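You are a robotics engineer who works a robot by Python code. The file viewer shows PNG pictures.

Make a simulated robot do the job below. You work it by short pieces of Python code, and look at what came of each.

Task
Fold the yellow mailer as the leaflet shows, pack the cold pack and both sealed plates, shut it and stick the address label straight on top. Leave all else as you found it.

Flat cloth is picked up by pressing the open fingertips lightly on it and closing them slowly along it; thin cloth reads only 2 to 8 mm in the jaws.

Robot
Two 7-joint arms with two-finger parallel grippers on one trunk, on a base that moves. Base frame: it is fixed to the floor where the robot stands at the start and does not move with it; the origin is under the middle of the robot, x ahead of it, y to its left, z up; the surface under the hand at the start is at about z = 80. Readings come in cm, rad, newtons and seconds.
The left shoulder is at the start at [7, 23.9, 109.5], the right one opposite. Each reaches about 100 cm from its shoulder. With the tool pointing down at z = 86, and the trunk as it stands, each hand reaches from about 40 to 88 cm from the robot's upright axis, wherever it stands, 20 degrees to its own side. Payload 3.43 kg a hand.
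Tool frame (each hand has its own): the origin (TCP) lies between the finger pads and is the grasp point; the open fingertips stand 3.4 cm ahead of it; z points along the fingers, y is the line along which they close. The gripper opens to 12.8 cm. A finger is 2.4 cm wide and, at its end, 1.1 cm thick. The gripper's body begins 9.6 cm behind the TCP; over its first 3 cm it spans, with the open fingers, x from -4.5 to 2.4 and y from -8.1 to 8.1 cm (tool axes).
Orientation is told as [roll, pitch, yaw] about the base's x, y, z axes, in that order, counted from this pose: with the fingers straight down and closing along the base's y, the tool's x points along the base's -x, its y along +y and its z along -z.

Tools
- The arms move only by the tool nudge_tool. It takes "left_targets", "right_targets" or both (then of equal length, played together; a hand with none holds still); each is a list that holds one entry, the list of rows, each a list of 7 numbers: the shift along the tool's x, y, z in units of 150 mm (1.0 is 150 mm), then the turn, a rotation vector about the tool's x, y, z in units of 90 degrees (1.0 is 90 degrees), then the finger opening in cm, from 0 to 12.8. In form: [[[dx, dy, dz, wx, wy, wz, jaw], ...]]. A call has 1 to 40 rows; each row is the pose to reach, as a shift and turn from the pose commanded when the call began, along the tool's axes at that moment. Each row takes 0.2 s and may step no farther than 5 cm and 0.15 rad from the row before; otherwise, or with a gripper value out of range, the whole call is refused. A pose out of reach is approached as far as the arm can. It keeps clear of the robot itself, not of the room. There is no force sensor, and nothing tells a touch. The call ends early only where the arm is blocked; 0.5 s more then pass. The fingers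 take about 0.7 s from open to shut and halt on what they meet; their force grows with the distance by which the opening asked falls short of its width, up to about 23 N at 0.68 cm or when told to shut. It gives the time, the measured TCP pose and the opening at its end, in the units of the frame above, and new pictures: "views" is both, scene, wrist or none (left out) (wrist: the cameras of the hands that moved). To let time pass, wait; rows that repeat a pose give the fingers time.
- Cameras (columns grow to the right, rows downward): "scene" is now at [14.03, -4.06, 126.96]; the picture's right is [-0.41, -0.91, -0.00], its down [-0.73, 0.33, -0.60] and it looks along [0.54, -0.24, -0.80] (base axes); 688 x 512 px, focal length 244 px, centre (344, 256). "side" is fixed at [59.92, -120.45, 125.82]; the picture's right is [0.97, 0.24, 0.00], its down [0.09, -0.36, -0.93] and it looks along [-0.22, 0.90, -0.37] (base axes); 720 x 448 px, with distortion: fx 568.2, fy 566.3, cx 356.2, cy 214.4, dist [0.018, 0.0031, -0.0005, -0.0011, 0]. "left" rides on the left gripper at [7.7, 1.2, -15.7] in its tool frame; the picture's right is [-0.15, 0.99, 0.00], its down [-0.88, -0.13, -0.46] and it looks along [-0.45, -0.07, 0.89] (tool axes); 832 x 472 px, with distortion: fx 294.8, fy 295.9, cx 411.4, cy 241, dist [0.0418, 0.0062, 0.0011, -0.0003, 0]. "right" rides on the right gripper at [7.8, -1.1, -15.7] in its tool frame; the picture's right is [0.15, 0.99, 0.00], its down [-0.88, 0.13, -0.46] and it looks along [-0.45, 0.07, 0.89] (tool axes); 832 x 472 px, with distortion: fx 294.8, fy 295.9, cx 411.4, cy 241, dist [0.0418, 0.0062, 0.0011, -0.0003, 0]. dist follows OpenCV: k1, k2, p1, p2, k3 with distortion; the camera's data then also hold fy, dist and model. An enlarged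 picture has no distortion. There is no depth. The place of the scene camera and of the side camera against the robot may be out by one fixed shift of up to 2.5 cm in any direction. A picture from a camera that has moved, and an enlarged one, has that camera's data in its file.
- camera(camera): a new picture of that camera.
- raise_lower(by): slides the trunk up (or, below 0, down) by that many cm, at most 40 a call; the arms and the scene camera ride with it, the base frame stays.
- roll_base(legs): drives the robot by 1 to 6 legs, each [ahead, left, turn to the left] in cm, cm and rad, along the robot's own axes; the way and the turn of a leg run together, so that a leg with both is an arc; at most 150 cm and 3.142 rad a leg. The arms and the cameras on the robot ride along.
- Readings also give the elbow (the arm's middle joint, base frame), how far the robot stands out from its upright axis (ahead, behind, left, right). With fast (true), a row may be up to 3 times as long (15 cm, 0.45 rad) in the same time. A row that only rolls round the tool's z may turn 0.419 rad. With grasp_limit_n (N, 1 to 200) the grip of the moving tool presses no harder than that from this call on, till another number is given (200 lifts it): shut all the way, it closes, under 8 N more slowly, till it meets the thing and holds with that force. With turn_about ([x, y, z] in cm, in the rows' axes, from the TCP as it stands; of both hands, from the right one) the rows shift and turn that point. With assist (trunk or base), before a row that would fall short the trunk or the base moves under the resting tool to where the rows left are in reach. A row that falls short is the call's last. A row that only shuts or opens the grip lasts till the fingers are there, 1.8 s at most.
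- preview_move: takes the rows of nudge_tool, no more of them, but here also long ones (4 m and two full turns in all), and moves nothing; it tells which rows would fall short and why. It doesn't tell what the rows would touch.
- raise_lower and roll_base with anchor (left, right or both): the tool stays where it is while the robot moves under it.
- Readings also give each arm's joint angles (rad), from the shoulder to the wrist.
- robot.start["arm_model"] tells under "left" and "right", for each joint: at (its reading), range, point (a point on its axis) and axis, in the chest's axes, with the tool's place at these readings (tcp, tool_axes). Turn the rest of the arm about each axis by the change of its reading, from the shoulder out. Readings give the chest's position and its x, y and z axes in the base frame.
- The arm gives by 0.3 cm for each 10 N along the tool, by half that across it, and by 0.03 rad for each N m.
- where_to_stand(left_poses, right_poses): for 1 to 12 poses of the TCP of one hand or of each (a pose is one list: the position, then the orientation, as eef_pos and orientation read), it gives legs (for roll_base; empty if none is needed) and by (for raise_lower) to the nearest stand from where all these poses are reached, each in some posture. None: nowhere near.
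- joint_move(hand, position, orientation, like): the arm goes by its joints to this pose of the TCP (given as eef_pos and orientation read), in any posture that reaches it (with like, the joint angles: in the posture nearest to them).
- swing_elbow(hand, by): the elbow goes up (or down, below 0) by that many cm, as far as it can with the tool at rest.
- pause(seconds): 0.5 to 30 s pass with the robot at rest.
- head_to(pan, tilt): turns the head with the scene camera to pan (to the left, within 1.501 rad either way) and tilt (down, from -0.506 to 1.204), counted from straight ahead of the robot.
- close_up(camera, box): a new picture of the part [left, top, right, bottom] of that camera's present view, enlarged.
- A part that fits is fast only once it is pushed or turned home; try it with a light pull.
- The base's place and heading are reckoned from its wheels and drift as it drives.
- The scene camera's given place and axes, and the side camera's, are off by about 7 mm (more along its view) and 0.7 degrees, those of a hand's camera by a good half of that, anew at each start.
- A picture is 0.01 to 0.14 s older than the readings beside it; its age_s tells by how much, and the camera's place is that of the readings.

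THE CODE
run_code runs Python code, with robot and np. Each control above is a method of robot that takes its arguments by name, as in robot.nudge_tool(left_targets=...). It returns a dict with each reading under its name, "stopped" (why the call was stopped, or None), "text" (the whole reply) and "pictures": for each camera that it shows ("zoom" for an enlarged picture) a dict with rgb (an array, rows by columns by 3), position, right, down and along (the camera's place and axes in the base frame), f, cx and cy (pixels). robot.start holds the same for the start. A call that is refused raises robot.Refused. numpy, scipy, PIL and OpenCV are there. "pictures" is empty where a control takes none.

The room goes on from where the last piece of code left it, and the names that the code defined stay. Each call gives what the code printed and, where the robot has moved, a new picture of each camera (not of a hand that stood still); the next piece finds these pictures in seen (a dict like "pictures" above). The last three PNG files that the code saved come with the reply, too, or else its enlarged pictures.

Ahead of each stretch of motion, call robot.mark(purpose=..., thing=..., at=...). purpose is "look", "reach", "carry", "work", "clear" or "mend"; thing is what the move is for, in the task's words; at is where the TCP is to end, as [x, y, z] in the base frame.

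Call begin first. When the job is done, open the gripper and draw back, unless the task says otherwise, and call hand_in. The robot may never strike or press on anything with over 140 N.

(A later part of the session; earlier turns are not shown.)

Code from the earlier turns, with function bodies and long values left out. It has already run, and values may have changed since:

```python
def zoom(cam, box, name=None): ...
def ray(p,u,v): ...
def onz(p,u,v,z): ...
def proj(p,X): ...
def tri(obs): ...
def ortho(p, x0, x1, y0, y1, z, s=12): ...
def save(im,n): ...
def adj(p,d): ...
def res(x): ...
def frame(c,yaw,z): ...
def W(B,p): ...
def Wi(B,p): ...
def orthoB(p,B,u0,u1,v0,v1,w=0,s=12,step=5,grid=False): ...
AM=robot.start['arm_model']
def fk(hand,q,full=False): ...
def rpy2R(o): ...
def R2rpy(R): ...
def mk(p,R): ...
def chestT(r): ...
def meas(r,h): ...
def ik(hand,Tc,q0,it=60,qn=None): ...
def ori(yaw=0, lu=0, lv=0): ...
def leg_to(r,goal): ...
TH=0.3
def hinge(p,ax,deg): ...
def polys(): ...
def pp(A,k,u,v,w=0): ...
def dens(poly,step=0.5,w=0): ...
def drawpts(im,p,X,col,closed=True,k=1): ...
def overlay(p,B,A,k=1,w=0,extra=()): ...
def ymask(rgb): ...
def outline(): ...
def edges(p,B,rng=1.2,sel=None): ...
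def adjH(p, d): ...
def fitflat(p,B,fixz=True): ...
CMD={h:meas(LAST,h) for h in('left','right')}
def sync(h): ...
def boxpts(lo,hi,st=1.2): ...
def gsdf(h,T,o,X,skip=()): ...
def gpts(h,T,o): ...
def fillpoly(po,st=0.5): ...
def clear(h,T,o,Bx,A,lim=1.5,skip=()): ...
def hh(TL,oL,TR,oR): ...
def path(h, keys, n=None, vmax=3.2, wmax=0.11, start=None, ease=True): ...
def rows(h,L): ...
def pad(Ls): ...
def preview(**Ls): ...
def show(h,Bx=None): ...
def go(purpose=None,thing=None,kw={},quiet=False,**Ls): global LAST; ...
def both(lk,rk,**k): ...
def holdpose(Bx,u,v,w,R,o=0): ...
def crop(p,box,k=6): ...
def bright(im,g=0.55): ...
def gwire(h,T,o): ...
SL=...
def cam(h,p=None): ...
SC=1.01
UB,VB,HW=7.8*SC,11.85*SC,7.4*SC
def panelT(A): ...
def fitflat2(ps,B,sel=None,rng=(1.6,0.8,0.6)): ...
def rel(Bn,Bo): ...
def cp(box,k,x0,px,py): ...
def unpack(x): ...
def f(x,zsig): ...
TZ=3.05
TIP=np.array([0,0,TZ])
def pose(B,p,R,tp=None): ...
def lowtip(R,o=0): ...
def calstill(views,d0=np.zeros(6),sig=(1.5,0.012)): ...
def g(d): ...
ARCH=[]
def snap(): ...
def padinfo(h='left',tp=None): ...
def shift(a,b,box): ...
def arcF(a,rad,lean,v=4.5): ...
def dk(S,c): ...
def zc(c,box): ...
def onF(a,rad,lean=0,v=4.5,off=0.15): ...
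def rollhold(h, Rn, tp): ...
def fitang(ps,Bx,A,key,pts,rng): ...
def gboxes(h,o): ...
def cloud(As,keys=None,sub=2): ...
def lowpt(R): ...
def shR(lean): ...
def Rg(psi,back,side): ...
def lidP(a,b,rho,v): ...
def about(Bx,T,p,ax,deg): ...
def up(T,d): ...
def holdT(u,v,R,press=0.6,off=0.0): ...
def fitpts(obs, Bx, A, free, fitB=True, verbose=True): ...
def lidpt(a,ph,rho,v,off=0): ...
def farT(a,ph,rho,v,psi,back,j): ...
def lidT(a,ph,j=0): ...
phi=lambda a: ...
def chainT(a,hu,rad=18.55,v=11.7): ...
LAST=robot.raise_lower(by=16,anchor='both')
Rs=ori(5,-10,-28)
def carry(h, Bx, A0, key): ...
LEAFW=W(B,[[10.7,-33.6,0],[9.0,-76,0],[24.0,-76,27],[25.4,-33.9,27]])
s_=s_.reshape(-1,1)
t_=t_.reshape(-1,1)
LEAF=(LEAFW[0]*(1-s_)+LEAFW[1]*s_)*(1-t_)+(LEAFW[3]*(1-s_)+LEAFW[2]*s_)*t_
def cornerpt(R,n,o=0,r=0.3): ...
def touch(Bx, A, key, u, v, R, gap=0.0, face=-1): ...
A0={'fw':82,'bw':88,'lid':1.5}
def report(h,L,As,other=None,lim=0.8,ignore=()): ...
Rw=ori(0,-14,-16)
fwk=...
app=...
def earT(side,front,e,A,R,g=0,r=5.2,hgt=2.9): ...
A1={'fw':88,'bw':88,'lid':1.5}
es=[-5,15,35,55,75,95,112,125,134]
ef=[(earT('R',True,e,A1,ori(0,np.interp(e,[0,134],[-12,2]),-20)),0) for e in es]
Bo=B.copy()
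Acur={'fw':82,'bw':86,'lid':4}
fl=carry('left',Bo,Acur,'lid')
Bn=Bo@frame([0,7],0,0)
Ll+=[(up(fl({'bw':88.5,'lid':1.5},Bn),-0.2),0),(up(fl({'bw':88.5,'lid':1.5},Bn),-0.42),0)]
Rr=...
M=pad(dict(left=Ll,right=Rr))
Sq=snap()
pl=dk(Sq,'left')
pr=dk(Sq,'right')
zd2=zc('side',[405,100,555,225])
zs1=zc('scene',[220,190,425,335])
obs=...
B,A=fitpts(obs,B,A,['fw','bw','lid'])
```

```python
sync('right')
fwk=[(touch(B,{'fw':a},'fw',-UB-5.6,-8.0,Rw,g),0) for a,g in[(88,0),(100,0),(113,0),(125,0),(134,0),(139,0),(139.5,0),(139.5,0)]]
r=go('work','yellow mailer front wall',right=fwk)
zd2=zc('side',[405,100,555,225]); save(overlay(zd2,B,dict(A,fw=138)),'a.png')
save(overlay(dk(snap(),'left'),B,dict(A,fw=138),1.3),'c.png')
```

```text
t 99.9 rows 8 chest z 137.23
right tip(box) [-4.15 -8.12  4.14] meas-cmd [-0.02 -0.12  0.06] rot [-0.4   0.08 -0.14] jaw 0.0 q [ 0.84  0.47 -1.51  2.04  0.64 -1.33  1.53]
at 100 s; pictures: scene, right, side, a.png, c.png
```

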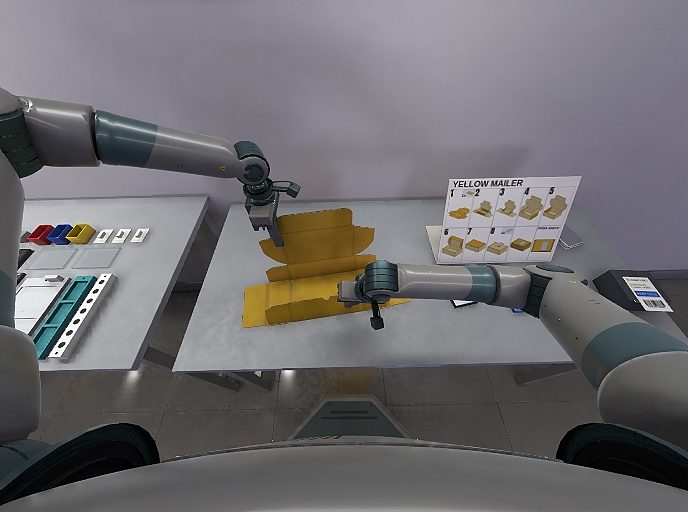

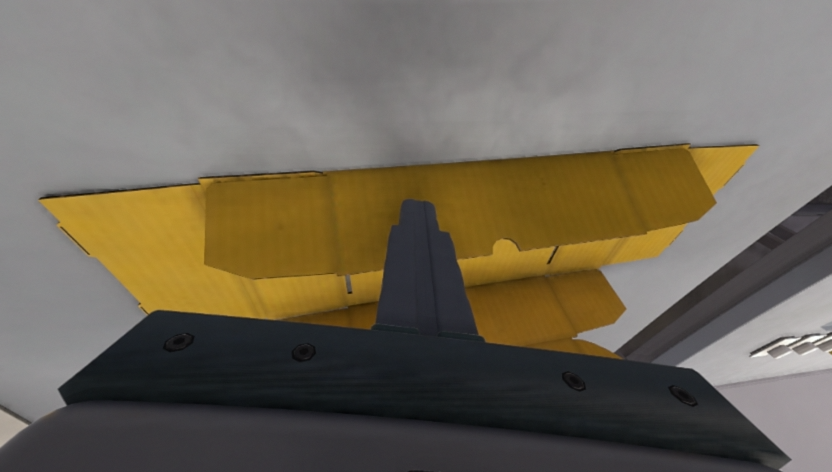

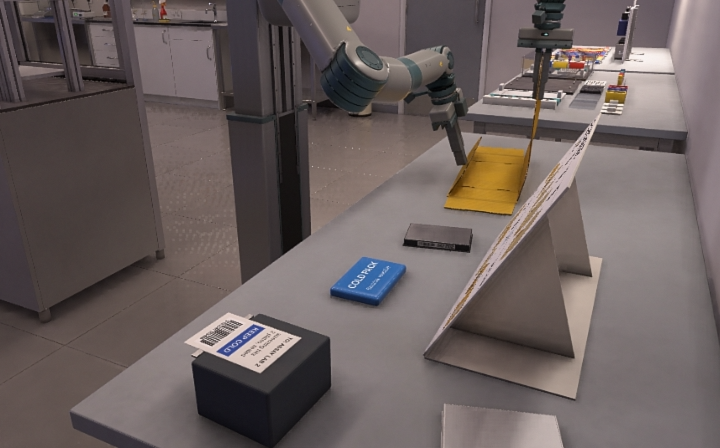

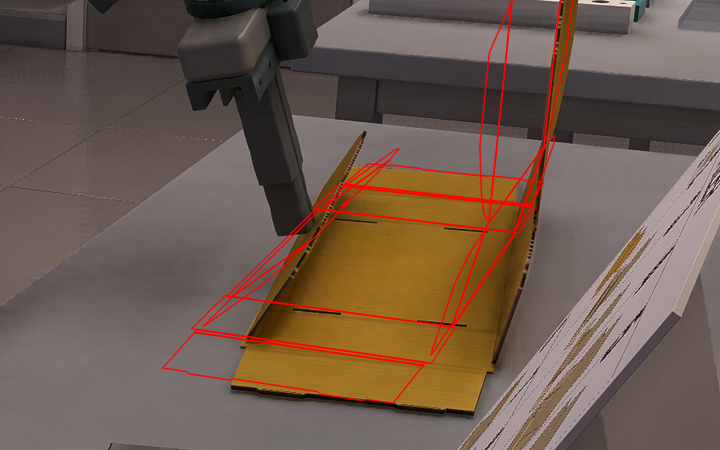

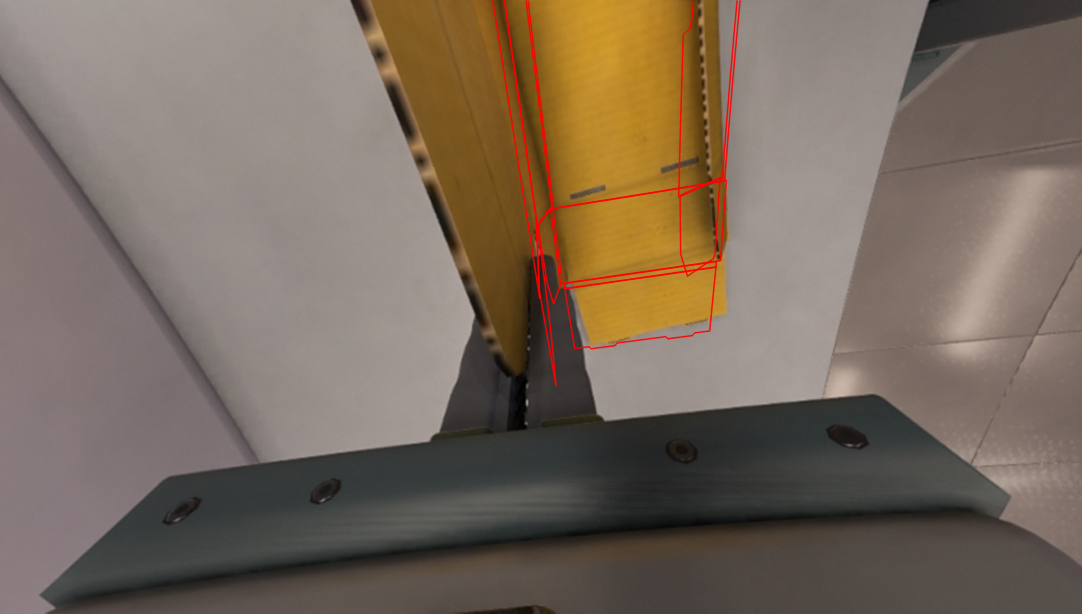

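```python
Sq=ARCH[-1][1]; pl=dk(Sq,'left'); pr=dk(Sq,'right')
obs=[(pl,'base',SL[n],uv) for n,uv in[('LBb',(439,151)),('LBf',(465,144)),('LFb',(509,131)),('LFf',(537,123))]]+[(pl,'iL',(-7.3,27.25),(559,241))]
obs+=[(pr,'iR',(-7.3,-27.25),(39,200)),(pr,'iL',(-7.3,27.25),(758,146)),(pr,'eFR',(-13.45,-19,-0.3),(205,264)),(pr,'eFL',(-13.45,19,-0.3),(716,203)),(pr,'eBL',(13.45,19),(625,308))]
obs+=[(zd2,'iR',(-7.3,-27.25),(231,385)),(zd2,'iR',(7.3,-27.25),(474,411)),(zd2,'base',SL['RFf'],(294,309)),(zd2,'base',SL['RBb'],(467,326)),(zd2,'eFR',(-13.45,-19),(296,266))]
B,A=fitpts(obs,B@frame([1.5,-1],np.radians(7),0),dict(A,fw=112),['fw','bw'])
print(clear('right',meas(LAST,'right'),0,B,A,2), Wi(B,W(meas(LAST,'right'),TIP)), rel(B,Bo))
```

```text
shift [0.13 0.24 0.01] {'fw': 118.7, 'bw': 77.7} res cm [0.13 0.09 0.08 0.07 0.04 0.2  0.21 0.08 0.04 0.14 0.11 0.16 0.05 0.06 0.76]
{'fw': (-0.1, 'tip')} [-6.6  -6.62  4.14] (array([0.24, 6.5 ]), np.float64(6.52578710053539))
at 100 s; pictures: none, as the robot has not moved
```

```python
Rw2=B[:3,:3].T@CMD['right'][:3,:3]
fwk=[(touch(B,{'fw':a},'fw',-UB-r_,-6.6,Rw2,0),0) for a,r_ in[(125,4.45),(131,4.35),(137,4.3),(141,4.3)]]
print([Wi(B,W(T,TIP)) for T,j in fwk])
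r=go('work','yellow mailer front wall',right=fwk)
zd2=zc('side',[415,120,555,225]); save(overlay(zd2,B,dict(A,fw=138)),'a.png')
Sq=snap(); save(overlay(dk(Sq,'left'),B,dict(A,fw=138),1.3),'c.png')
```

```text
[array([-6.05, -6.6 ,  4.  ]), array([-5.64, -6.6 ,  3.67]), array([-5.24, -6.6 ,  3.32]), array([-4.97, -6.6 ,  3.09])]
t 101.0 rows 4 chest z 137.19
right tip(box) [-5.29 -6.69  3.28] meas-cmd [-0.32 -0.09  0.18] rot [-0.34  0.42 -0.02] jaw 0.0 q [ 0.84  0.46 -1.51  1.99  0.65 -1.3   1.49]
at 101 s; pictures: scene, right, side, a.png, c.png
```

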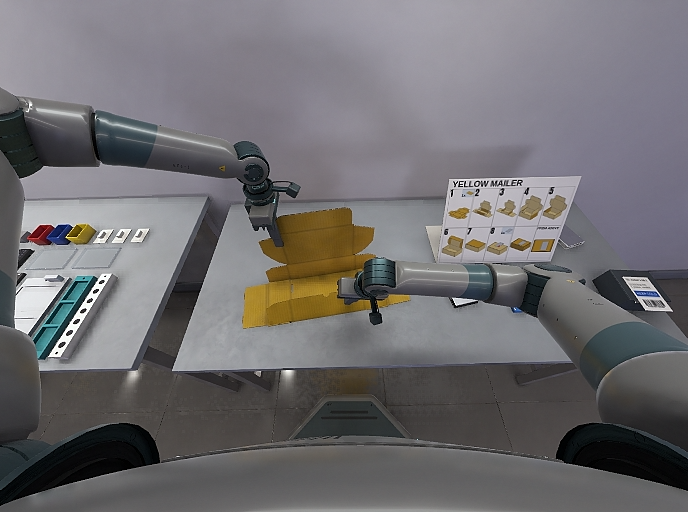

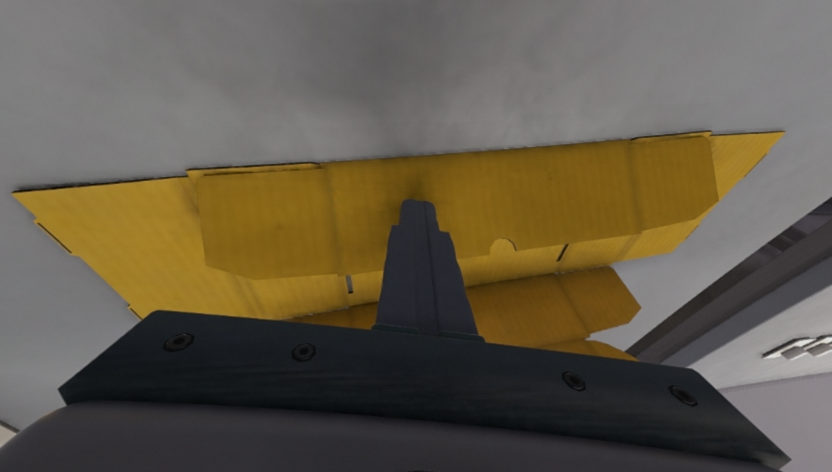

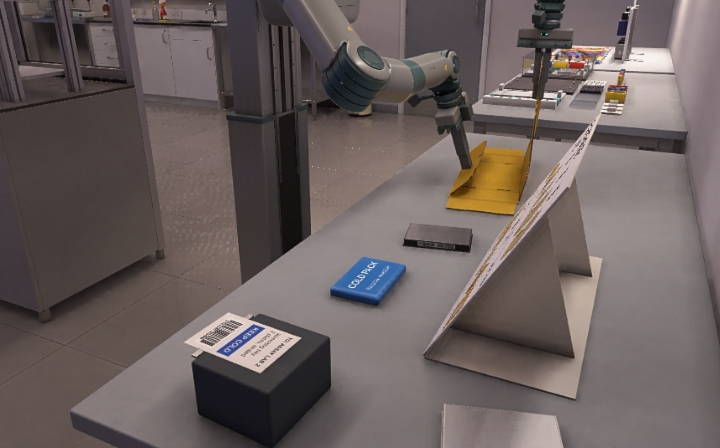

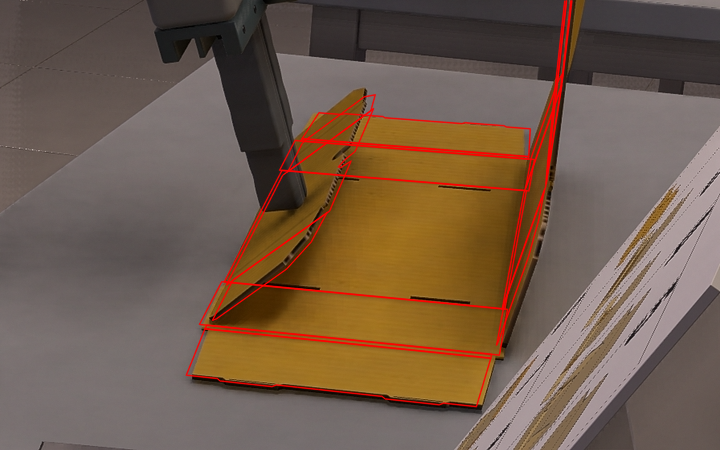

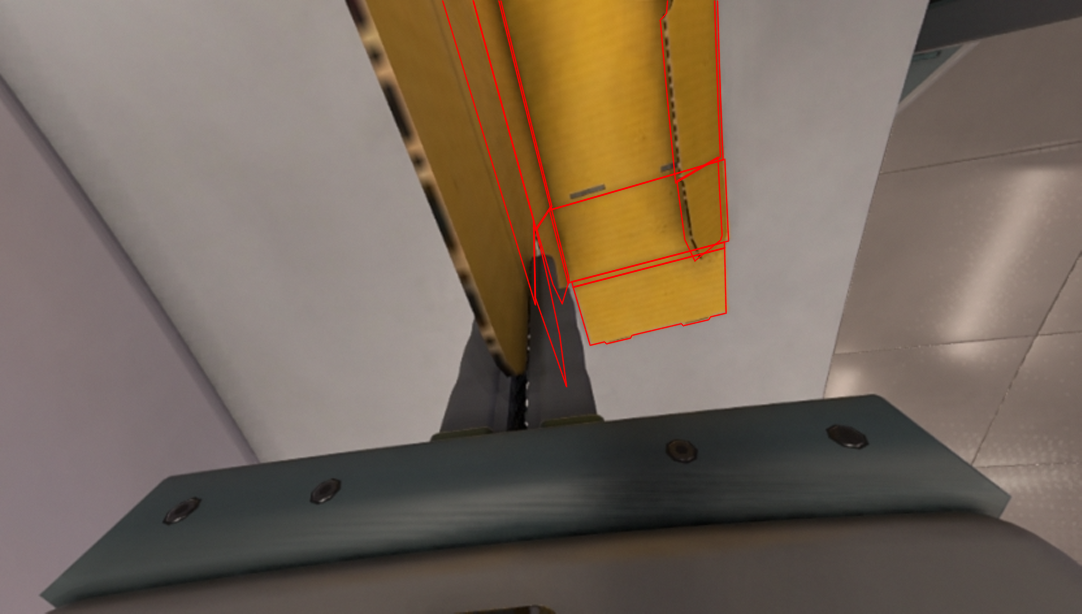

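```python
Rh4=ori(0,2,-34)
L=[(touch(B,{'fw':a},'fw',-UB-r_,-6.6,Rw2,0.2),0) for a,r_ in[(130,4.6),(116,5.2),(100,6.2)]]
L+=path('right',[(pose(B,[-10.0,-6.3,8.8],ori(-3,-10,-20)),0),(pose(B,[-5,-5.5,10],ori(0,-4,-30)),0),(pose(B,[0.5,-4.5,5],ori(0,0,-34)),0)],start=L[-1])
for i,(T,j) in enumerate(L): print(i,clear('right',T,0,B,dict(A,fw=88),0.6),hh(meas(LAST,'left'),0.3,T,0)[0],end=';')
r=go('reach','yellow mailer base',right=L)
Sq=snap(); pl=dk(Sq,'left'); pr=dk(Sq,'right')
zd2=zc('side',[405,100,555,225]); save(overlay(zd2,B,dict(A,fw=88)),'a.png')
zs1=zc('scene',[220,190,425,335]); save(overlay(zs1,B,dict(A,fw=88)),'b.png')
```

```text
0 {'fw': (-0.34, 'fin')} 16.78;1 {'fw': (-0.62, 'tip')} 16.84;2 {'fw': (-0.64, 'tip')} 17.36;3 {'fw': (0.14, 'tip')} 17.51;4 {} 17.06;5 {} 15.43;6 {} 13.79;7 {} 13.37;8 {} 14.18;9 {} 15.5;t 103.6 rows 10 chest z 137.19
right tip(box) [ 0.35 -4.41  4.99] meas-cmd [-0.15  0.09 -0.01] rot [-0.14  0.29 -0.13] jaw 0.0 q [ 0.91  0.46 -1.39  1.63  1.36 -1.    0.85]
at 104 s; pictures: scene, right, side, a.png, b.png
```

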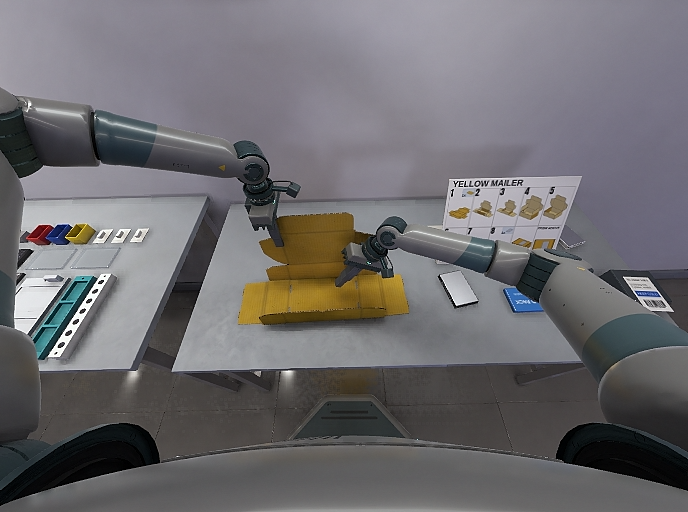

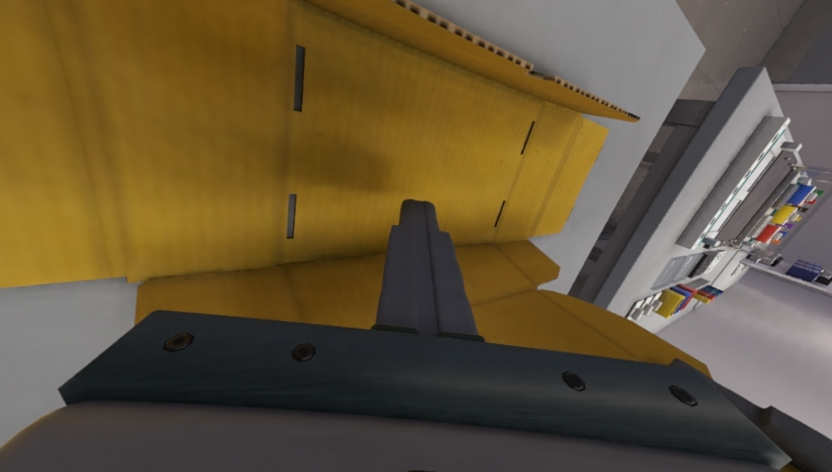

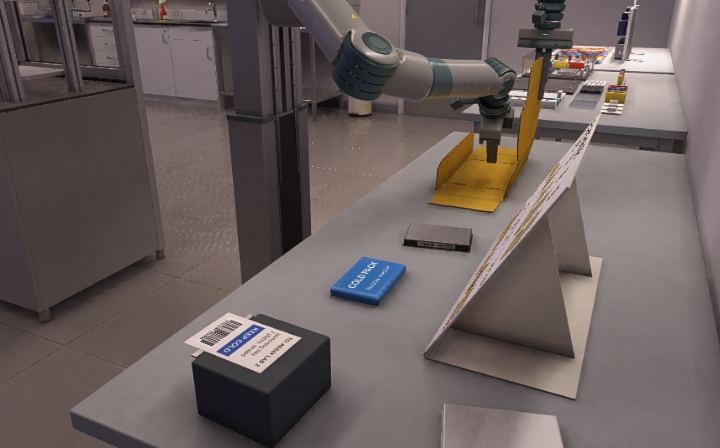

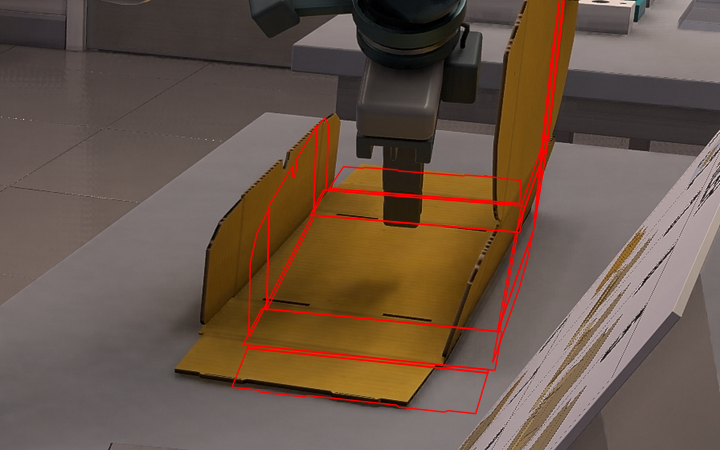

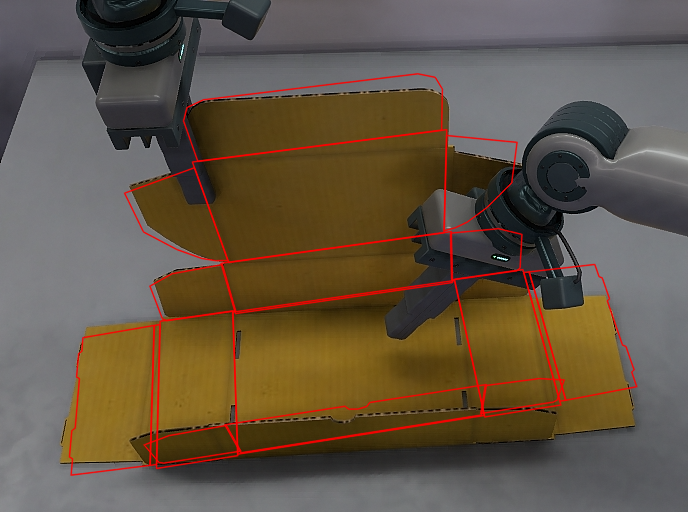

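```python
S=snap()
print(LAST['text'] if 'text' in LAST else LAST)
save(S['scene']['rgb'],'a.png'); save(S['side']['rgb'],'b.png')
save(np.vstack([S['left']['rgb'],S['right']['rgb']]),'c.png')
```

```text
time: 103.6
left_eef_pos: [69.84, 36.54, 101.89]
left_orientation: [0.015, 0.019, 1.366]
left_opening: 0.28
left_joint angles: [1.735, 0.613, -2.138, 1.777, -1.506, 1.07, -0.436]
left_elbow: [59.95, 65.0, 141.52]
right_eef_pos: [59.44, 19.85, 88.19]
right_orientation: [0.591, 0.005, -0.077]
right_opening: 0.0
right_joint angles: [0.906, 0.464, -1.388, 1.628, 1.356, -1.0, 0.85]
right_elbow: [35.38, -17.7, 113.25]
right joints allow a turn about the tool's z of: [2.269, -3.84]
trunk travel left (down, up): [-85.2, 8.8]
robot x, y, heading: [7.17, 30.08, -0.236]
stands out: [66.4, 29.9, 54.8, 47.9]
chest position: [7.6, 30.11, 137.19]
chest axes: [[0.9731, -0.2303, -0.0038], [0.2303, 0.9731, 0.0], [0.0037, -0.0009, 1.0]]
head pan, tilt: [-0.002, 0.948]
at 104 s; pictures: a.png, b.png, c.png
```

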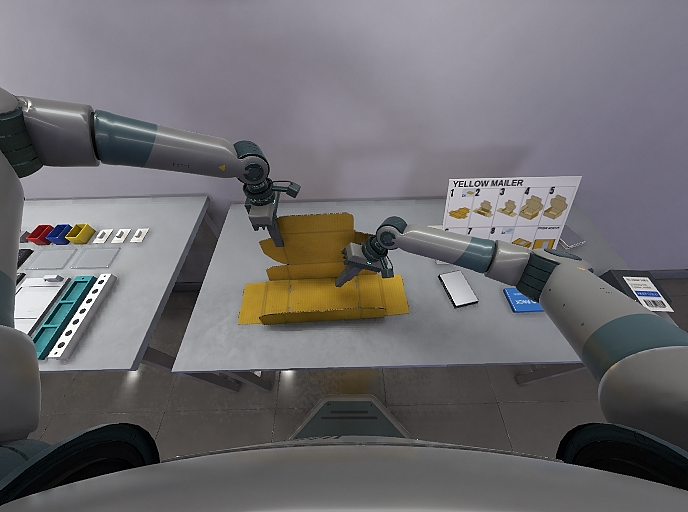

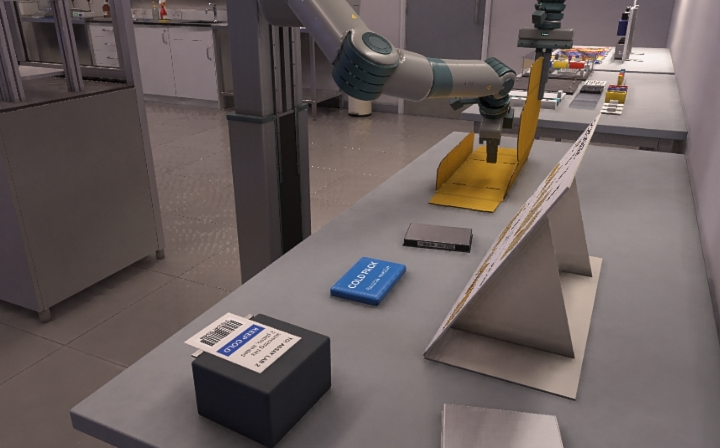

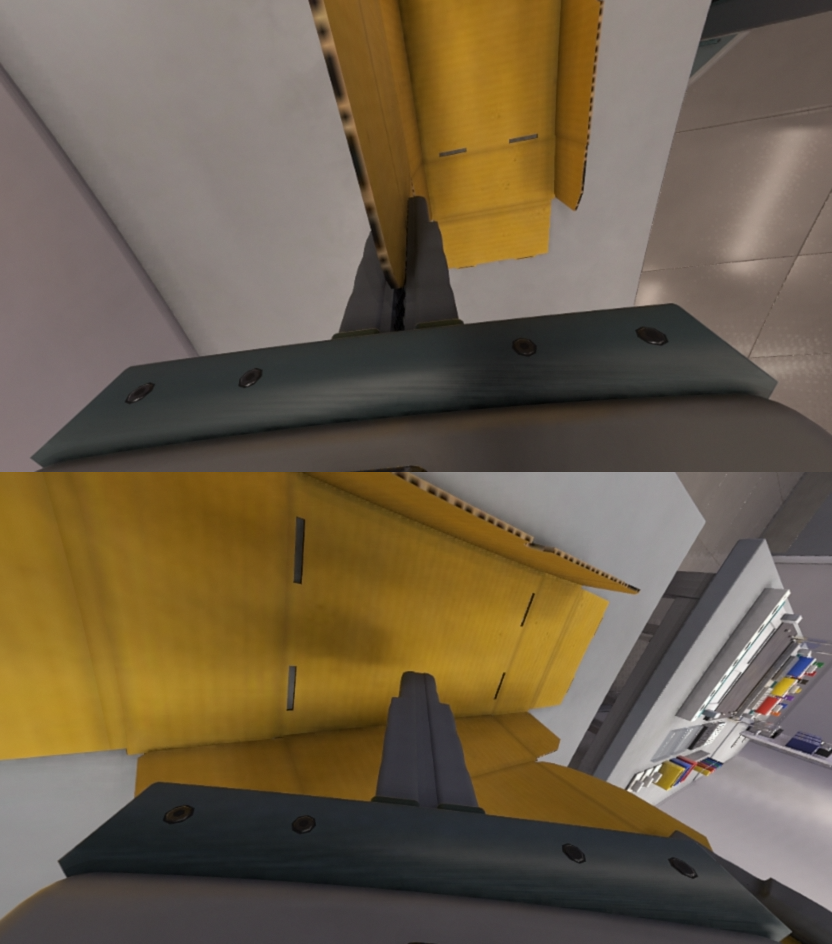

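```python
obs=[(pr,'base',SL[k],v) for k,v in dict(RFf=(301,45),RFb=(298,111),RBf=(292,194),RBb=(290,238),LFf=(534,121),LFb=(522,154),LBf=(504,201),LBb=(495,227)).items()]
obs+=[(pr,'iL',(-7.3,27.25),(608,129)),(pr,'eBL',(13.45,19),(559,268)),(pr,'eFL',(-13.45,19),(639,120)),
 (zd2,'iR',(-7.3,-27.25),(175,369)),(zd2,'iR',(7.3,-27.25),(408,401)),(zd2,'eFR',(-13.45,-19),(207,248)),(zd2,'eBR',(13.45,-19),(468,283)),(zd2,'dR',(27.65,-17.3),(502,53)),
 (zs1,'iL',(7.3,27.25),(86,327)),(zs1,'iL',(-7.3,27.25),(61,462)),(zs1,'iR',(-7.3,-27.25),(634,425))]
Bst=B.copy()
Bn,An=fitpts(obs,Bo@frame([-0.7,7.2],np.radians(1),0),dict(fw=89,bw=78,lid=12),['fw','bw','lid'])
print(rel(Bn,Bst),rel(Bn,Bo),Bn[:3,3],np.degrees(np.arctan2(Bn[1,0],Bn[0,0])))
S=snap()
save(np.vstack([overlay(dk(S,'left'),Bn,An),overlay(dk(S,'right'),Bn,An)]),'a.png')
z=zc('scene',[220,180,440,344]); save(overlay(z,Bn,An),'b.png')
z2=zc('side',[400,40,640,230]); save(overlay(z2,Bn,An),'c.png')
```

```text
shift [-0.39 -0.08 -0.18] {'fw': 87.9, 'bw': 76.0, 'lid': 14.3} res cm [0.1  0.06 0.03 0.04 0.06 0.08 0.06 0.06 0.19 0.1  0.46 0.15 0.25 0.16 0.08 0.09 0.28 0.39 0.16]
(array([-1.25,  0.76]), np.float64(-5.702125707286967)) (array([-1.09,  7.11]), np.float64(0.8236613932484202)) [58.35 26.82 80.67] -9.988056818361759
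at 104 s; pictures: a.png, b.png, c.png
```

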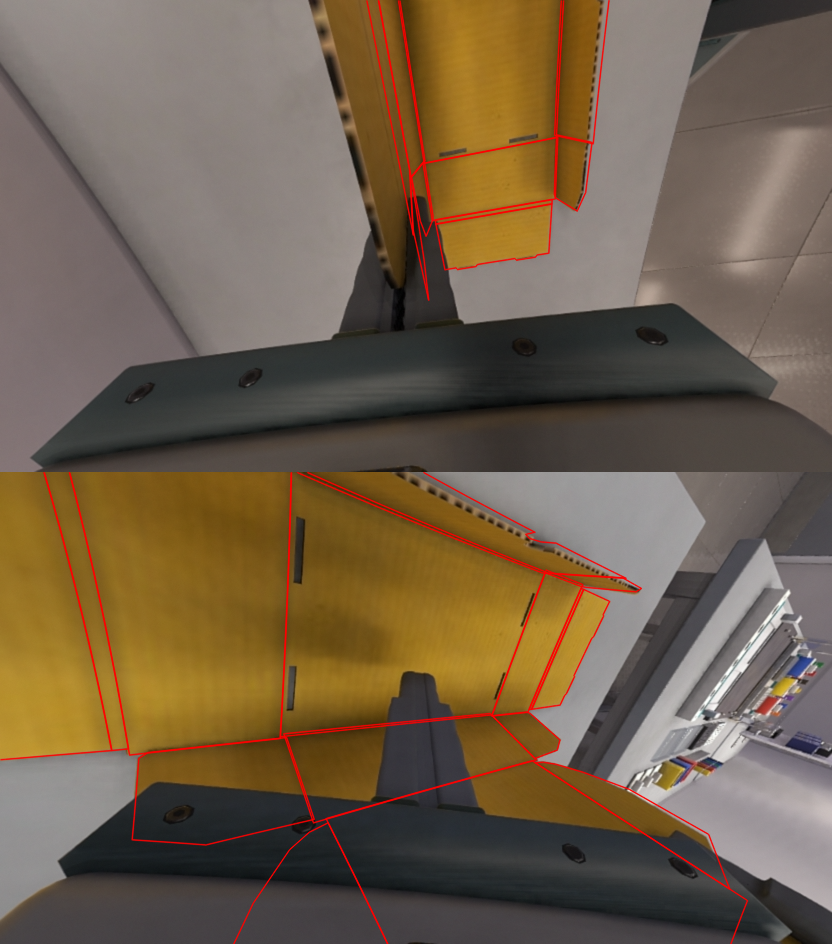

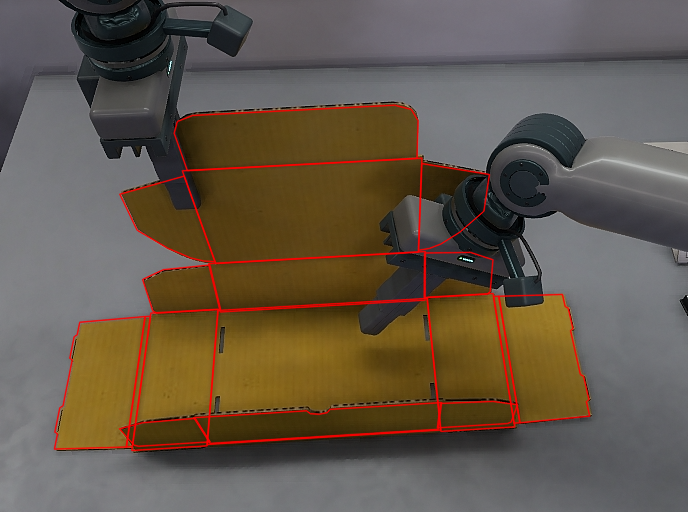

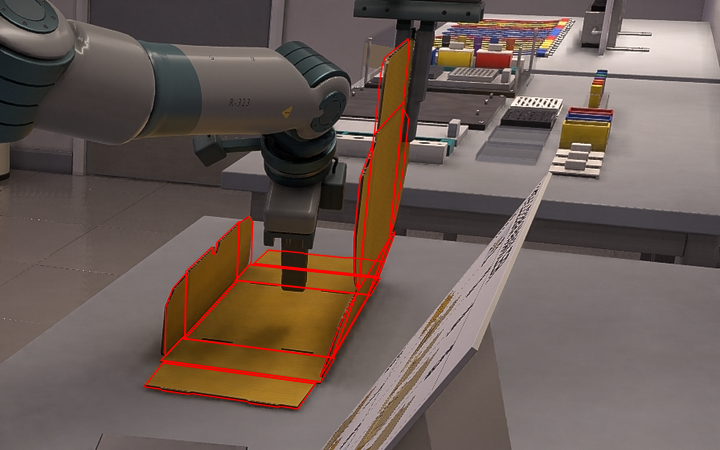

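```python
B=Bn; A=dict(An); show('left'); show('right')
for (u,lu) in ((2.0,6),(2.3,5),(2.6,4),(3,2)):
    T=holdT(u,-4,ori(0,lu,-34),0.55)
    out=[]
    for bw,lid in ((76,14.3),(80,12),(82,12),(83,14),(85,10),(85,14)):
        c=clear('right',T,0,B,dict(A,bw=bw,lid=lid),3); c.pop('base',None)
        out.append((bw,lid,min(c.items(),key=lambda kv:kv[1][0]) if c else None))
    print(u,lu,out)
```

```text
left tip(box) [ 9.58 11.51 18.17] meas-cmd [0.1  0.1  0.23] rot [ 0.2  -0.76  0.21] jaw 0.28 q [ 1.74  0.61 -2.14  1.78 -1.51  1.07 -0.44]
right tip(box) [ 2.1  -4.98  4.99] meas-cmd [-0.16  0.07 -0.01] rot [-0.17  0.27 -0.13] jaw 0.0 q [ 0.91  0.46 -1.39  1.63  1.36 -1.    0.85]
2.0 6 [(76, 14.3, ('dR', (1.04, 'wrist'))), (80, 12, ('dR', (0.11, 'wrist'))), (82, 12, ('dR', (-0.62, 'wrist'))), (83, 14, ('dR', (-1.41, 'wrist'))), (85, 10, ('dR', (-1.23, 'wrist'))), (85, 14, ('dR', (-2.1, 'wrist')))]
2.3 5 [(76, 14.3, ('lid', (1.09, 'body2'))), (80, 12, ('dR', (0.17, 'wrist'))), (82, 12, ('dR', (-0.56, 'wrist'))), (83, 14, ('dR', (-1.36, 'wrist'))), (85, 10, ('dR', (-1.17, 'wrist'))), (85, 14, ('dR', (-2.05, 'wrist')))]
2.6 4 [(76, 14.3, ('lid', (1.1, 'body2'))), (80, 12, ('lid', (0.22, 'body2'))), (82, 12, ('dR', (-0.5, 'wrist'))), (83, 14, ('dR', (-1.32, 'wrist'))), (85, 10, ('dR', (-1.12, 'wrist'))), (85, 14, ('dR', (-1.99, 'wrist')))]
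3 2 [(76, 14.3, ('lid', (1.33, 'body2'))), (80, 12, ('lid', (0.45, 'body2'))), (82, 12, ('lid', (-0.23, 'body2'))), (83, 14, ('dR', (-1.02, 'wrist'))), (85, 10, ('dR', (-0.81, 'wrist'))), (85, 14, ('dR', (-1.72, 'wrist')))]
at 104 s; pictures: none, as the robot has not moved
```

```python
sync('right')
Rh=ori(0,4.5,-34); TH_R=holdT(2.0,-4,Rh,0.55)
LR=path('right',[(up(TH_R,1.6),0),(TH_R,0)],n=6)
A1=dict(fw=88,bw=81,lid=12)
T0=CMD['left'].copy()
Topen=up(T0,0.4)
def Rear(e): return ori(0,np.interp(e,[0,60,134],[4,-2,-10]),40)
K=[(pose(B,[9.4,20.8,18.3],ori(88,0,6)),5.5),(pose(B,[10.8,21.8,11.5],ori(45,3,24)),1.5),(pose(B,[11.3,18.6,4.6],ori(6,4,38)),0),(earT('L',False,0,A1,Rear(0),0.5),0)]
LL=[(Topen,5.5)]+path('left',K,start=(Topen,5.5),wmax=0.12)
print(len(LL))
report('left',LL,[A1]*len(LL),(TH_R,0),lim=1.5)
es=[8,20,34,48,62,76,90,102,113,122,129,134,136]
LE=[(earT('L',False,e,A1,Rear(e)),0) for e in es]
report('left',LE,[dict(A1,eBL=e) for e in es],(TH_R,0),lim=1.5)
preview(left=(LL+LE)[:40])
preview(right=LR)
```

```text
21
0 [ 9.48 11.41 18.34] {'lid': (1.25, 'fin'), 'tuck': (0.82, 'fin'), 'dL': (1.3, 'tip')} leaf  
1 [ 9.42 13.75 18.34] {'dL': (1.44, 'tip')} leaf  
2 [ 9.33 16.43 18.33] {} leaf  
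3 [ 9.27 18.99 18.32] {} leaf  
4 [ 9.34 20.64 18.31] {} leaf  
5 [ 9.58 20.97 18.18] {} leaf  
6 [ 9.84 21.2  17.69] {} leaf  
7 [10.11 21.39 16.85] {} leaf  
8 [10.35 21.56 15.73] {} leaf  
9 [10.56 21.68 14.45] {} leaf  
10 [10.72 21.76 13.12] {} leaf  
11 [10.79 21.8  11.89] {} leaf  
12 [10.81 21.76 10.84] {} leaf  
13 [10.85 21.53  9.89] {} leaf  
14 [10.91 21.14  8.98] {} leaf  
15 [10.99 20.64  8.06] {} leaf  
16 [11.08 20.06  7.09] {} leaf  
17 [11.17 19.44  6.07] {'eBL': (1.15, 'tip')} leaf  
18 [11.27 18.82  5.  ] {'eBL': (1.15, 'tip')} leaf  
19 [11.04 18.    3.79] {'eBL': (1.03, 'tip')} leaf  
20 [10.24 16.82  2.41] {'eBL': (0.12, 'fin')} leaf  
0 [ 9.07 16.97  2.6 ] {'eBL': (-0.03, 'tip')} leaf  
1 [ 8.   17.03  2.77] {'eBL': (-0.06, 'tip')} leaf  
2 [ 6.71 16.78  2.97] {'eBL': (-0.03, 'tip')} leaf  
3 [ 5.48 16.18  3.17] {'eBL': (-0.12, 'tip'), 'dL': (1.49, 'body')} leaf  
4 [ 4.41 15.23  3.33] {'eBL': (-0.13, 'tip'), 'dL': (0.59, 'body')} leaf  
5 [ 3.62 13.98  3.46] {'eBL': (-0.12, 'tip'), 'dL': (0.99, 'body')} leaf  
6 [ 3.2  12.53  3.53] {'eBL': (-0.12, 'tip')} leaf  
7 [ 3.1  11.52  3.54] {'eBL': (-0.15, 'tip')} leaf  
8 [ 3.18 10.59  3.53] {'eBL': (-0.08, 'tip')} leaf  
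9 [3.37 9.84 3.5 ] {'eBL': (-0.11, 'tip')} leaf  
10 [3.6  9.26 3.46] {'eBL': (-0.16, 'tip')} leaf  
11 [3.81 8.87 3.43] {'eBL': (-0.16, 'tip')} leaf  
12 [3.91 8.71 3.42] {'eBL': (-0.13, 'tip')} leaf  
every row is in reach
every row is in reach
at 104 s; pictures: scene, side
```

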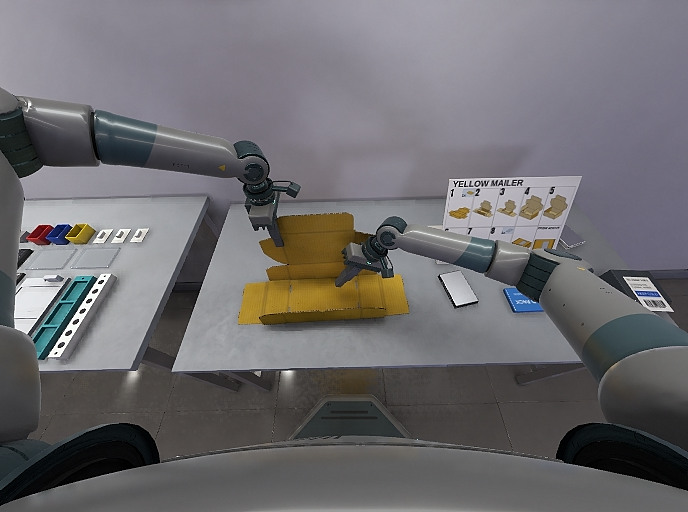

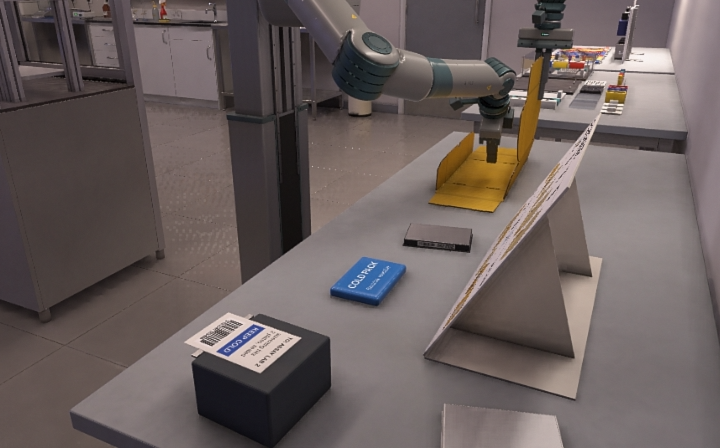

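```python
r=go('reach','yellow mailer (hold its base down)',right=LR)
r=go('reach','yellow mailer (back-left ear)',left=LL[:-1]); show('right')
```

```text
t 105.1 rows 6 chest z 137.14
right tip(box) [ 2.13 -3.96  0.39] meas-cmd [0.13 0.04 0.67] rot [ 0.33 -0.46  0.18] jaw 0.0 q [ 0.84  0.41 -1.38  1.51  1.35 -0.95  0.85]
t 110.4 rows 20 chest z 137.26
left tip(box) [10.95 18.22  3.67] meas-cmd [-0.09  0.22 -0.12] rot [-0.04  0.1   0.15] jaw 0.0 q [ 1.05  0.86 -1.61  1.27 -0.99  0.91 -3.01]
right tip(box) [ 2.14 -3.94  0.37] meas-cmd [0.14 0.06 0.65] rot [ 0.21 -0.23  0.12] jaw 0.0 q [ 0.85  0.41 -1.4   1.5   1.36 -0.95  0.85]
at 110 s; pictures: scene, right, left, side
```

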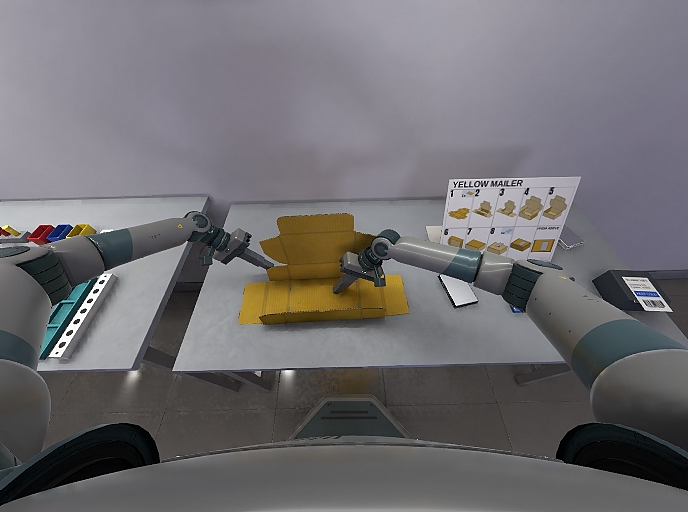

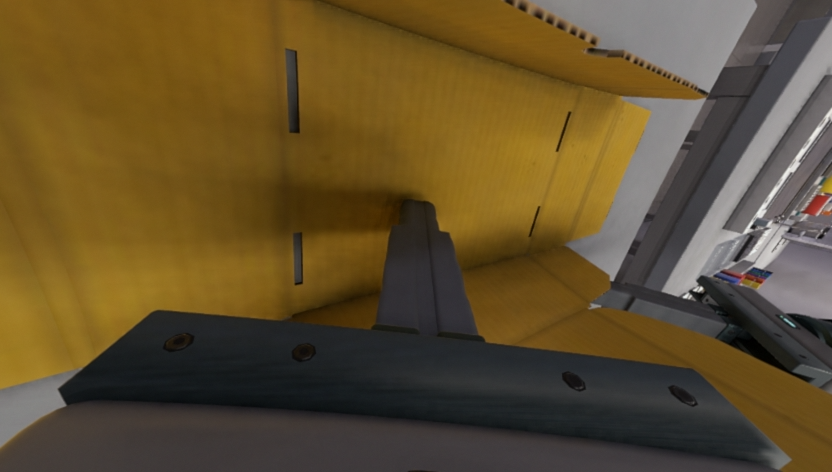

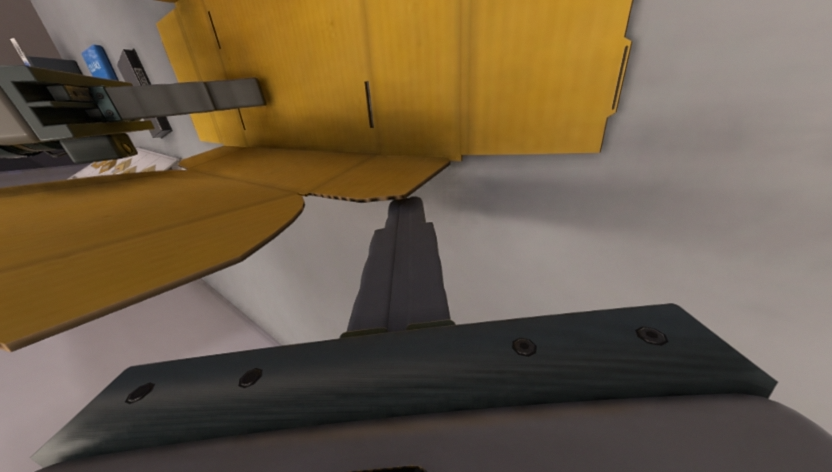

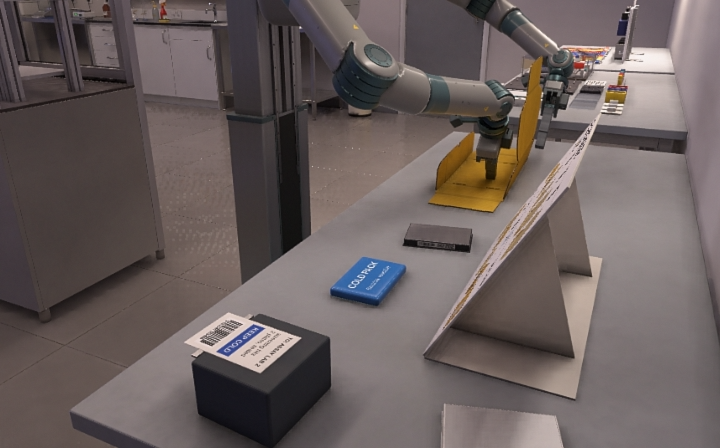

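```python
print(np.array(AM['left']['range']).T); print(np.array(AM['right']['range']).T)
print(LAST['text'])
S=snap()
save(np.vstack([overlay(dk(S,'left'),B,A1),overlay(dk(S,'right'),B,A1)]),'a.png')
z=zc('scene',[220,180,440,344]); save(overlay(z,B,A1),'b.png')
z2=zc('side',[400,40,640,230]); save(overlay(z2,B,A1),'c.png')
```

```text
[[-1.15 -0.4  -2.57  0.03 -2.86 -2.01 -3.  ]
 [ 2.97  2.57  2.57  2.51  2.86  2.01  3.  ]]
[[-1.15 -0.4  -2.57  0.03 -2.86 -2.01 -3.  ]
 [ 2.97  2.57  2.57  2.51  2.86  2.01  3.  ]]
time: 110.4
left_eef_pos: [72.79, 44.72, 86.71]
left_orientation: [-0.675, 0.094, -0.143]
left_opening: 0.0
left_joint angles: [1.051, 0.859, -1.607, 1.271, -0.988, 0.908, -3.007]
left_elbow: [52.26, 75.45, 122.2]
right_eef_pos: [59.67, 20.85, 83.56]
right_orientation: [0.597, 0.061, -0.152]
right_opening: 0.0
right_joint angles: [0.848, 0.414, -1.396, 1.503, 1.356, -0.946, 0.848]
right_elbow: [35.43, -15.61, 110.84]
left joints allow a turn about the tool's z of: [0.0, -6.283]
trunk travel left (down, up): [-85.2, 8.8]
robot x, y, heading: [7.17, 30.08, -0.236]
stands out: [65.7, 29.9, 61.4, 45.9]
chest position: [7.57, 30.37, 137.26]
chest axes: [[0.9731, -0.2303, -0.0026], [0.2303, 0.9731, -0.0006], [0.0027, 0.0, 1.0]]
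head pan, tilt: [-0.002, 0.948]
at 110 s; pictures: a.png, b.png, c.png
```

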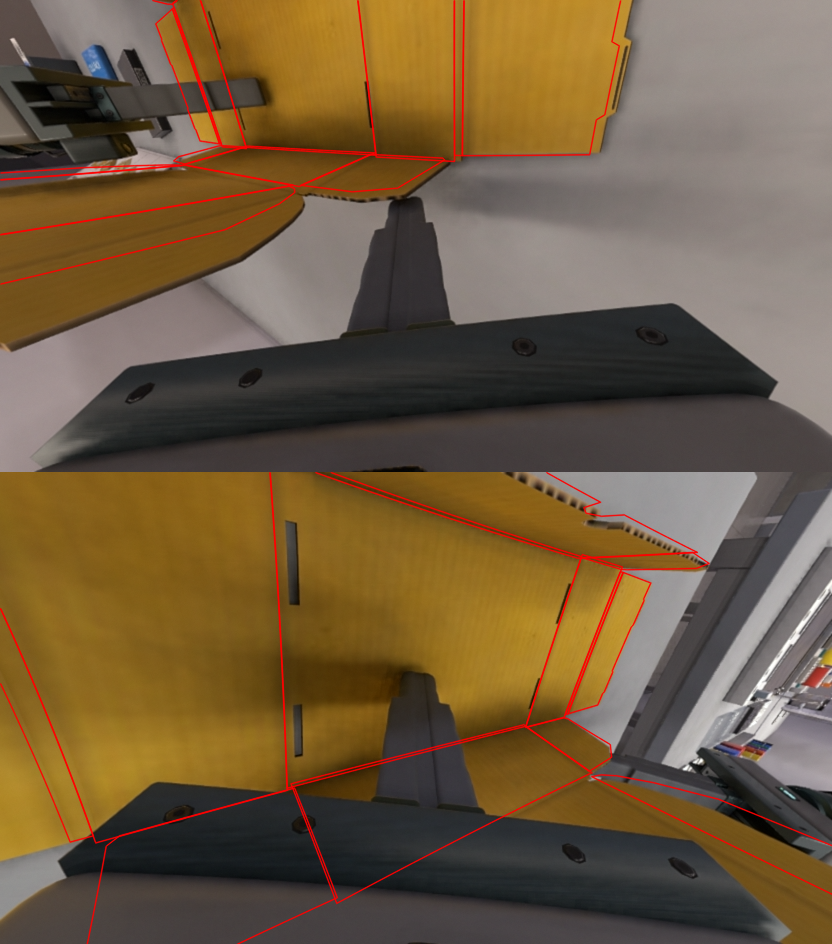

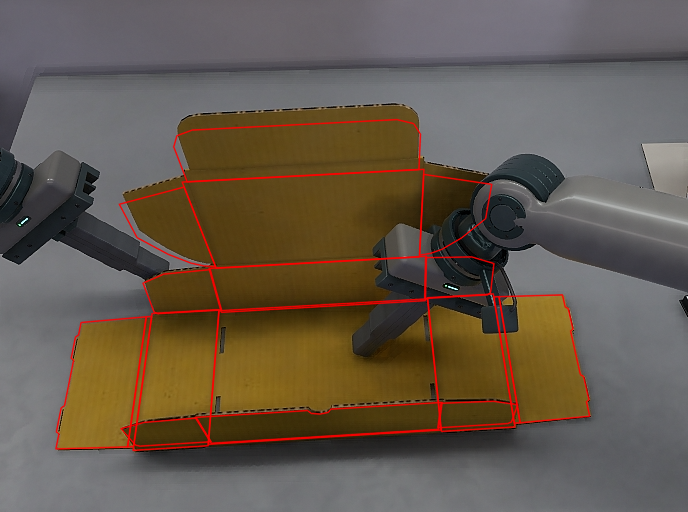

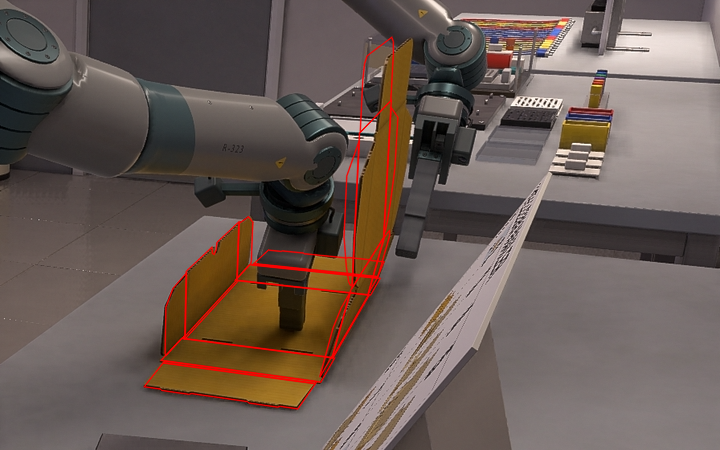

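```python
pl=dk(S,'left'); pr=dk(S,'right')
obs=[(pl,'dL',(27.65,17.3),(8,350)),(pl,'dL',(21.9,17.3),(241,261)),(pl,'eBL',(13.45,19),(404,198)),(pl,'iL',(7.3,27.25),(601,152)),(pl,'base',SL['LBf'],(367,81)),(pl,'base',SL['LBb'],(371,128)),
 (pr,'eFL',(-13.45,19),(706,96)),(pr,'iL',(-7.3,27.25),(651,111)),(pr,'base',SL['RFf'],(291,49)),(pr,'base',SL['RFb'],(294,132)),(pr,'base',SL['RBf'],(297,233)),(pr,'base',SL['RBb'],(299,284)),(pr,'base',SL['LFf'],(570,112)),(pr,'base',SL['LFb'],(558,151)),(pr,'base',SL['LBf'],(539,206)),(pr,'base',SL['LBb'],(531,237))]
Bn,A1=fitpts(obs,B,dict(fw=88,bw=77,lid=13),['fw','bw','lid'])
def Rear(e): return ori(np.interp(e,[0,60,134],[8,12,12]),np.interp(e,[0,60,134],[3,-3,-10]),40)
es=[4,18,33,48,62,76,90,102,113,122,129,134,137]
Ae=lambda e: dict(A1,bw=A1['bw']+np.interp(e,[0,30,90,134],[0,1.5,0,-1]),eBL=e)
LE=[(earT('L',False,e,Ae(e),Rear(e)),0) for e in es]
report('left',LE,[Ae(e) for e in es],(CMD['right'],0),lim=1.5)
preview(left=LE)
q=np.array(LAST['left_joint angles']); Ci=np.linalg.inv(chestT(LAST))
for T,j in LE[::3]:
    q,e1,e2=ik('left',Ci@T,q); print(np.round(q,2),round(e1,2),round(e2,3))
```

```text
shift [0.02 0.27 0.11] {'fw': 87.4, 'bw': 74.2, 'lid': 14.8} res cm [0.04 0.13 0.07 0.34 0.22 0.07 1.05 0.1  0.15 0.14 0.14 0.09 0.06 0.1  0.05 0.18]
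0 [ 9.69 16.9   2.35] {'eBL': (-0.41, 'tip')} leaf  
1 [ 8.46 17.03  2.7 ] {'eBL': (-0.06, 'tip')} leaf  
2 [ 7.1  16.81  3.04] {'eBL': (-0.1, 'tip')} leaf  
3 [ 5.85 16.21  3.38] {'eBL': (-0.09, 'tip')} leaf  
4 [ 4.84 15.29  3.67] {'eBL': (-0.03, 'tip'), 'dL': (1.47, 'body')} leaf  
5 [ 4.08 14.08  3.91] {'eBL': (-0.14, 'tip'), 'dL': (0.96, 'body')} leaf  
6 [ 3.66 12.66  4.06] {'eBL': (-0.07, 'tip')} leaf  
7 [ 3.62 11.37  4.09] {'eBL': (-0.13, 'tip')} leaf  
8 [ 3.74 10.47  4.08] {'eBL': (-0.14, 'tip')} leaf  
9 [3.95 9.74 4.04] {'eBL': (-0.11, 'tip')} leaf  
10 [4.18 9.19 3.98] {'eBL': (-0.09, 'tip')} leaf  
11 [4.39 8.8  3.93] {'eBL': (-0.1, 'tip')} leaf  
12 [4.53 8.58 3.89] {'eBL': (-0.11, 'tip')} leaf  
every row is in reach
[ 0.72  0.81 -1.05  1.31 -1.35  1.08 -2.81] 0.0 0.0
[ 0.58  0.89 -0.95  1.54 -1.47  1.   -2.64] 0.0 0.0
[ 0.57  0.92 -1.02  1.7  -1.59  0.87 -2.46] 0.0 0.0
[ 0.62  0.9  -1.13  1.74 -1.67  0.77 -2.35] 0.0 0.0
[ 0.68  0.89 -1.22  1.74 -1.69  0.72 -2.31] 0.0 0.0
at 110 s; pictures: scene, side
```

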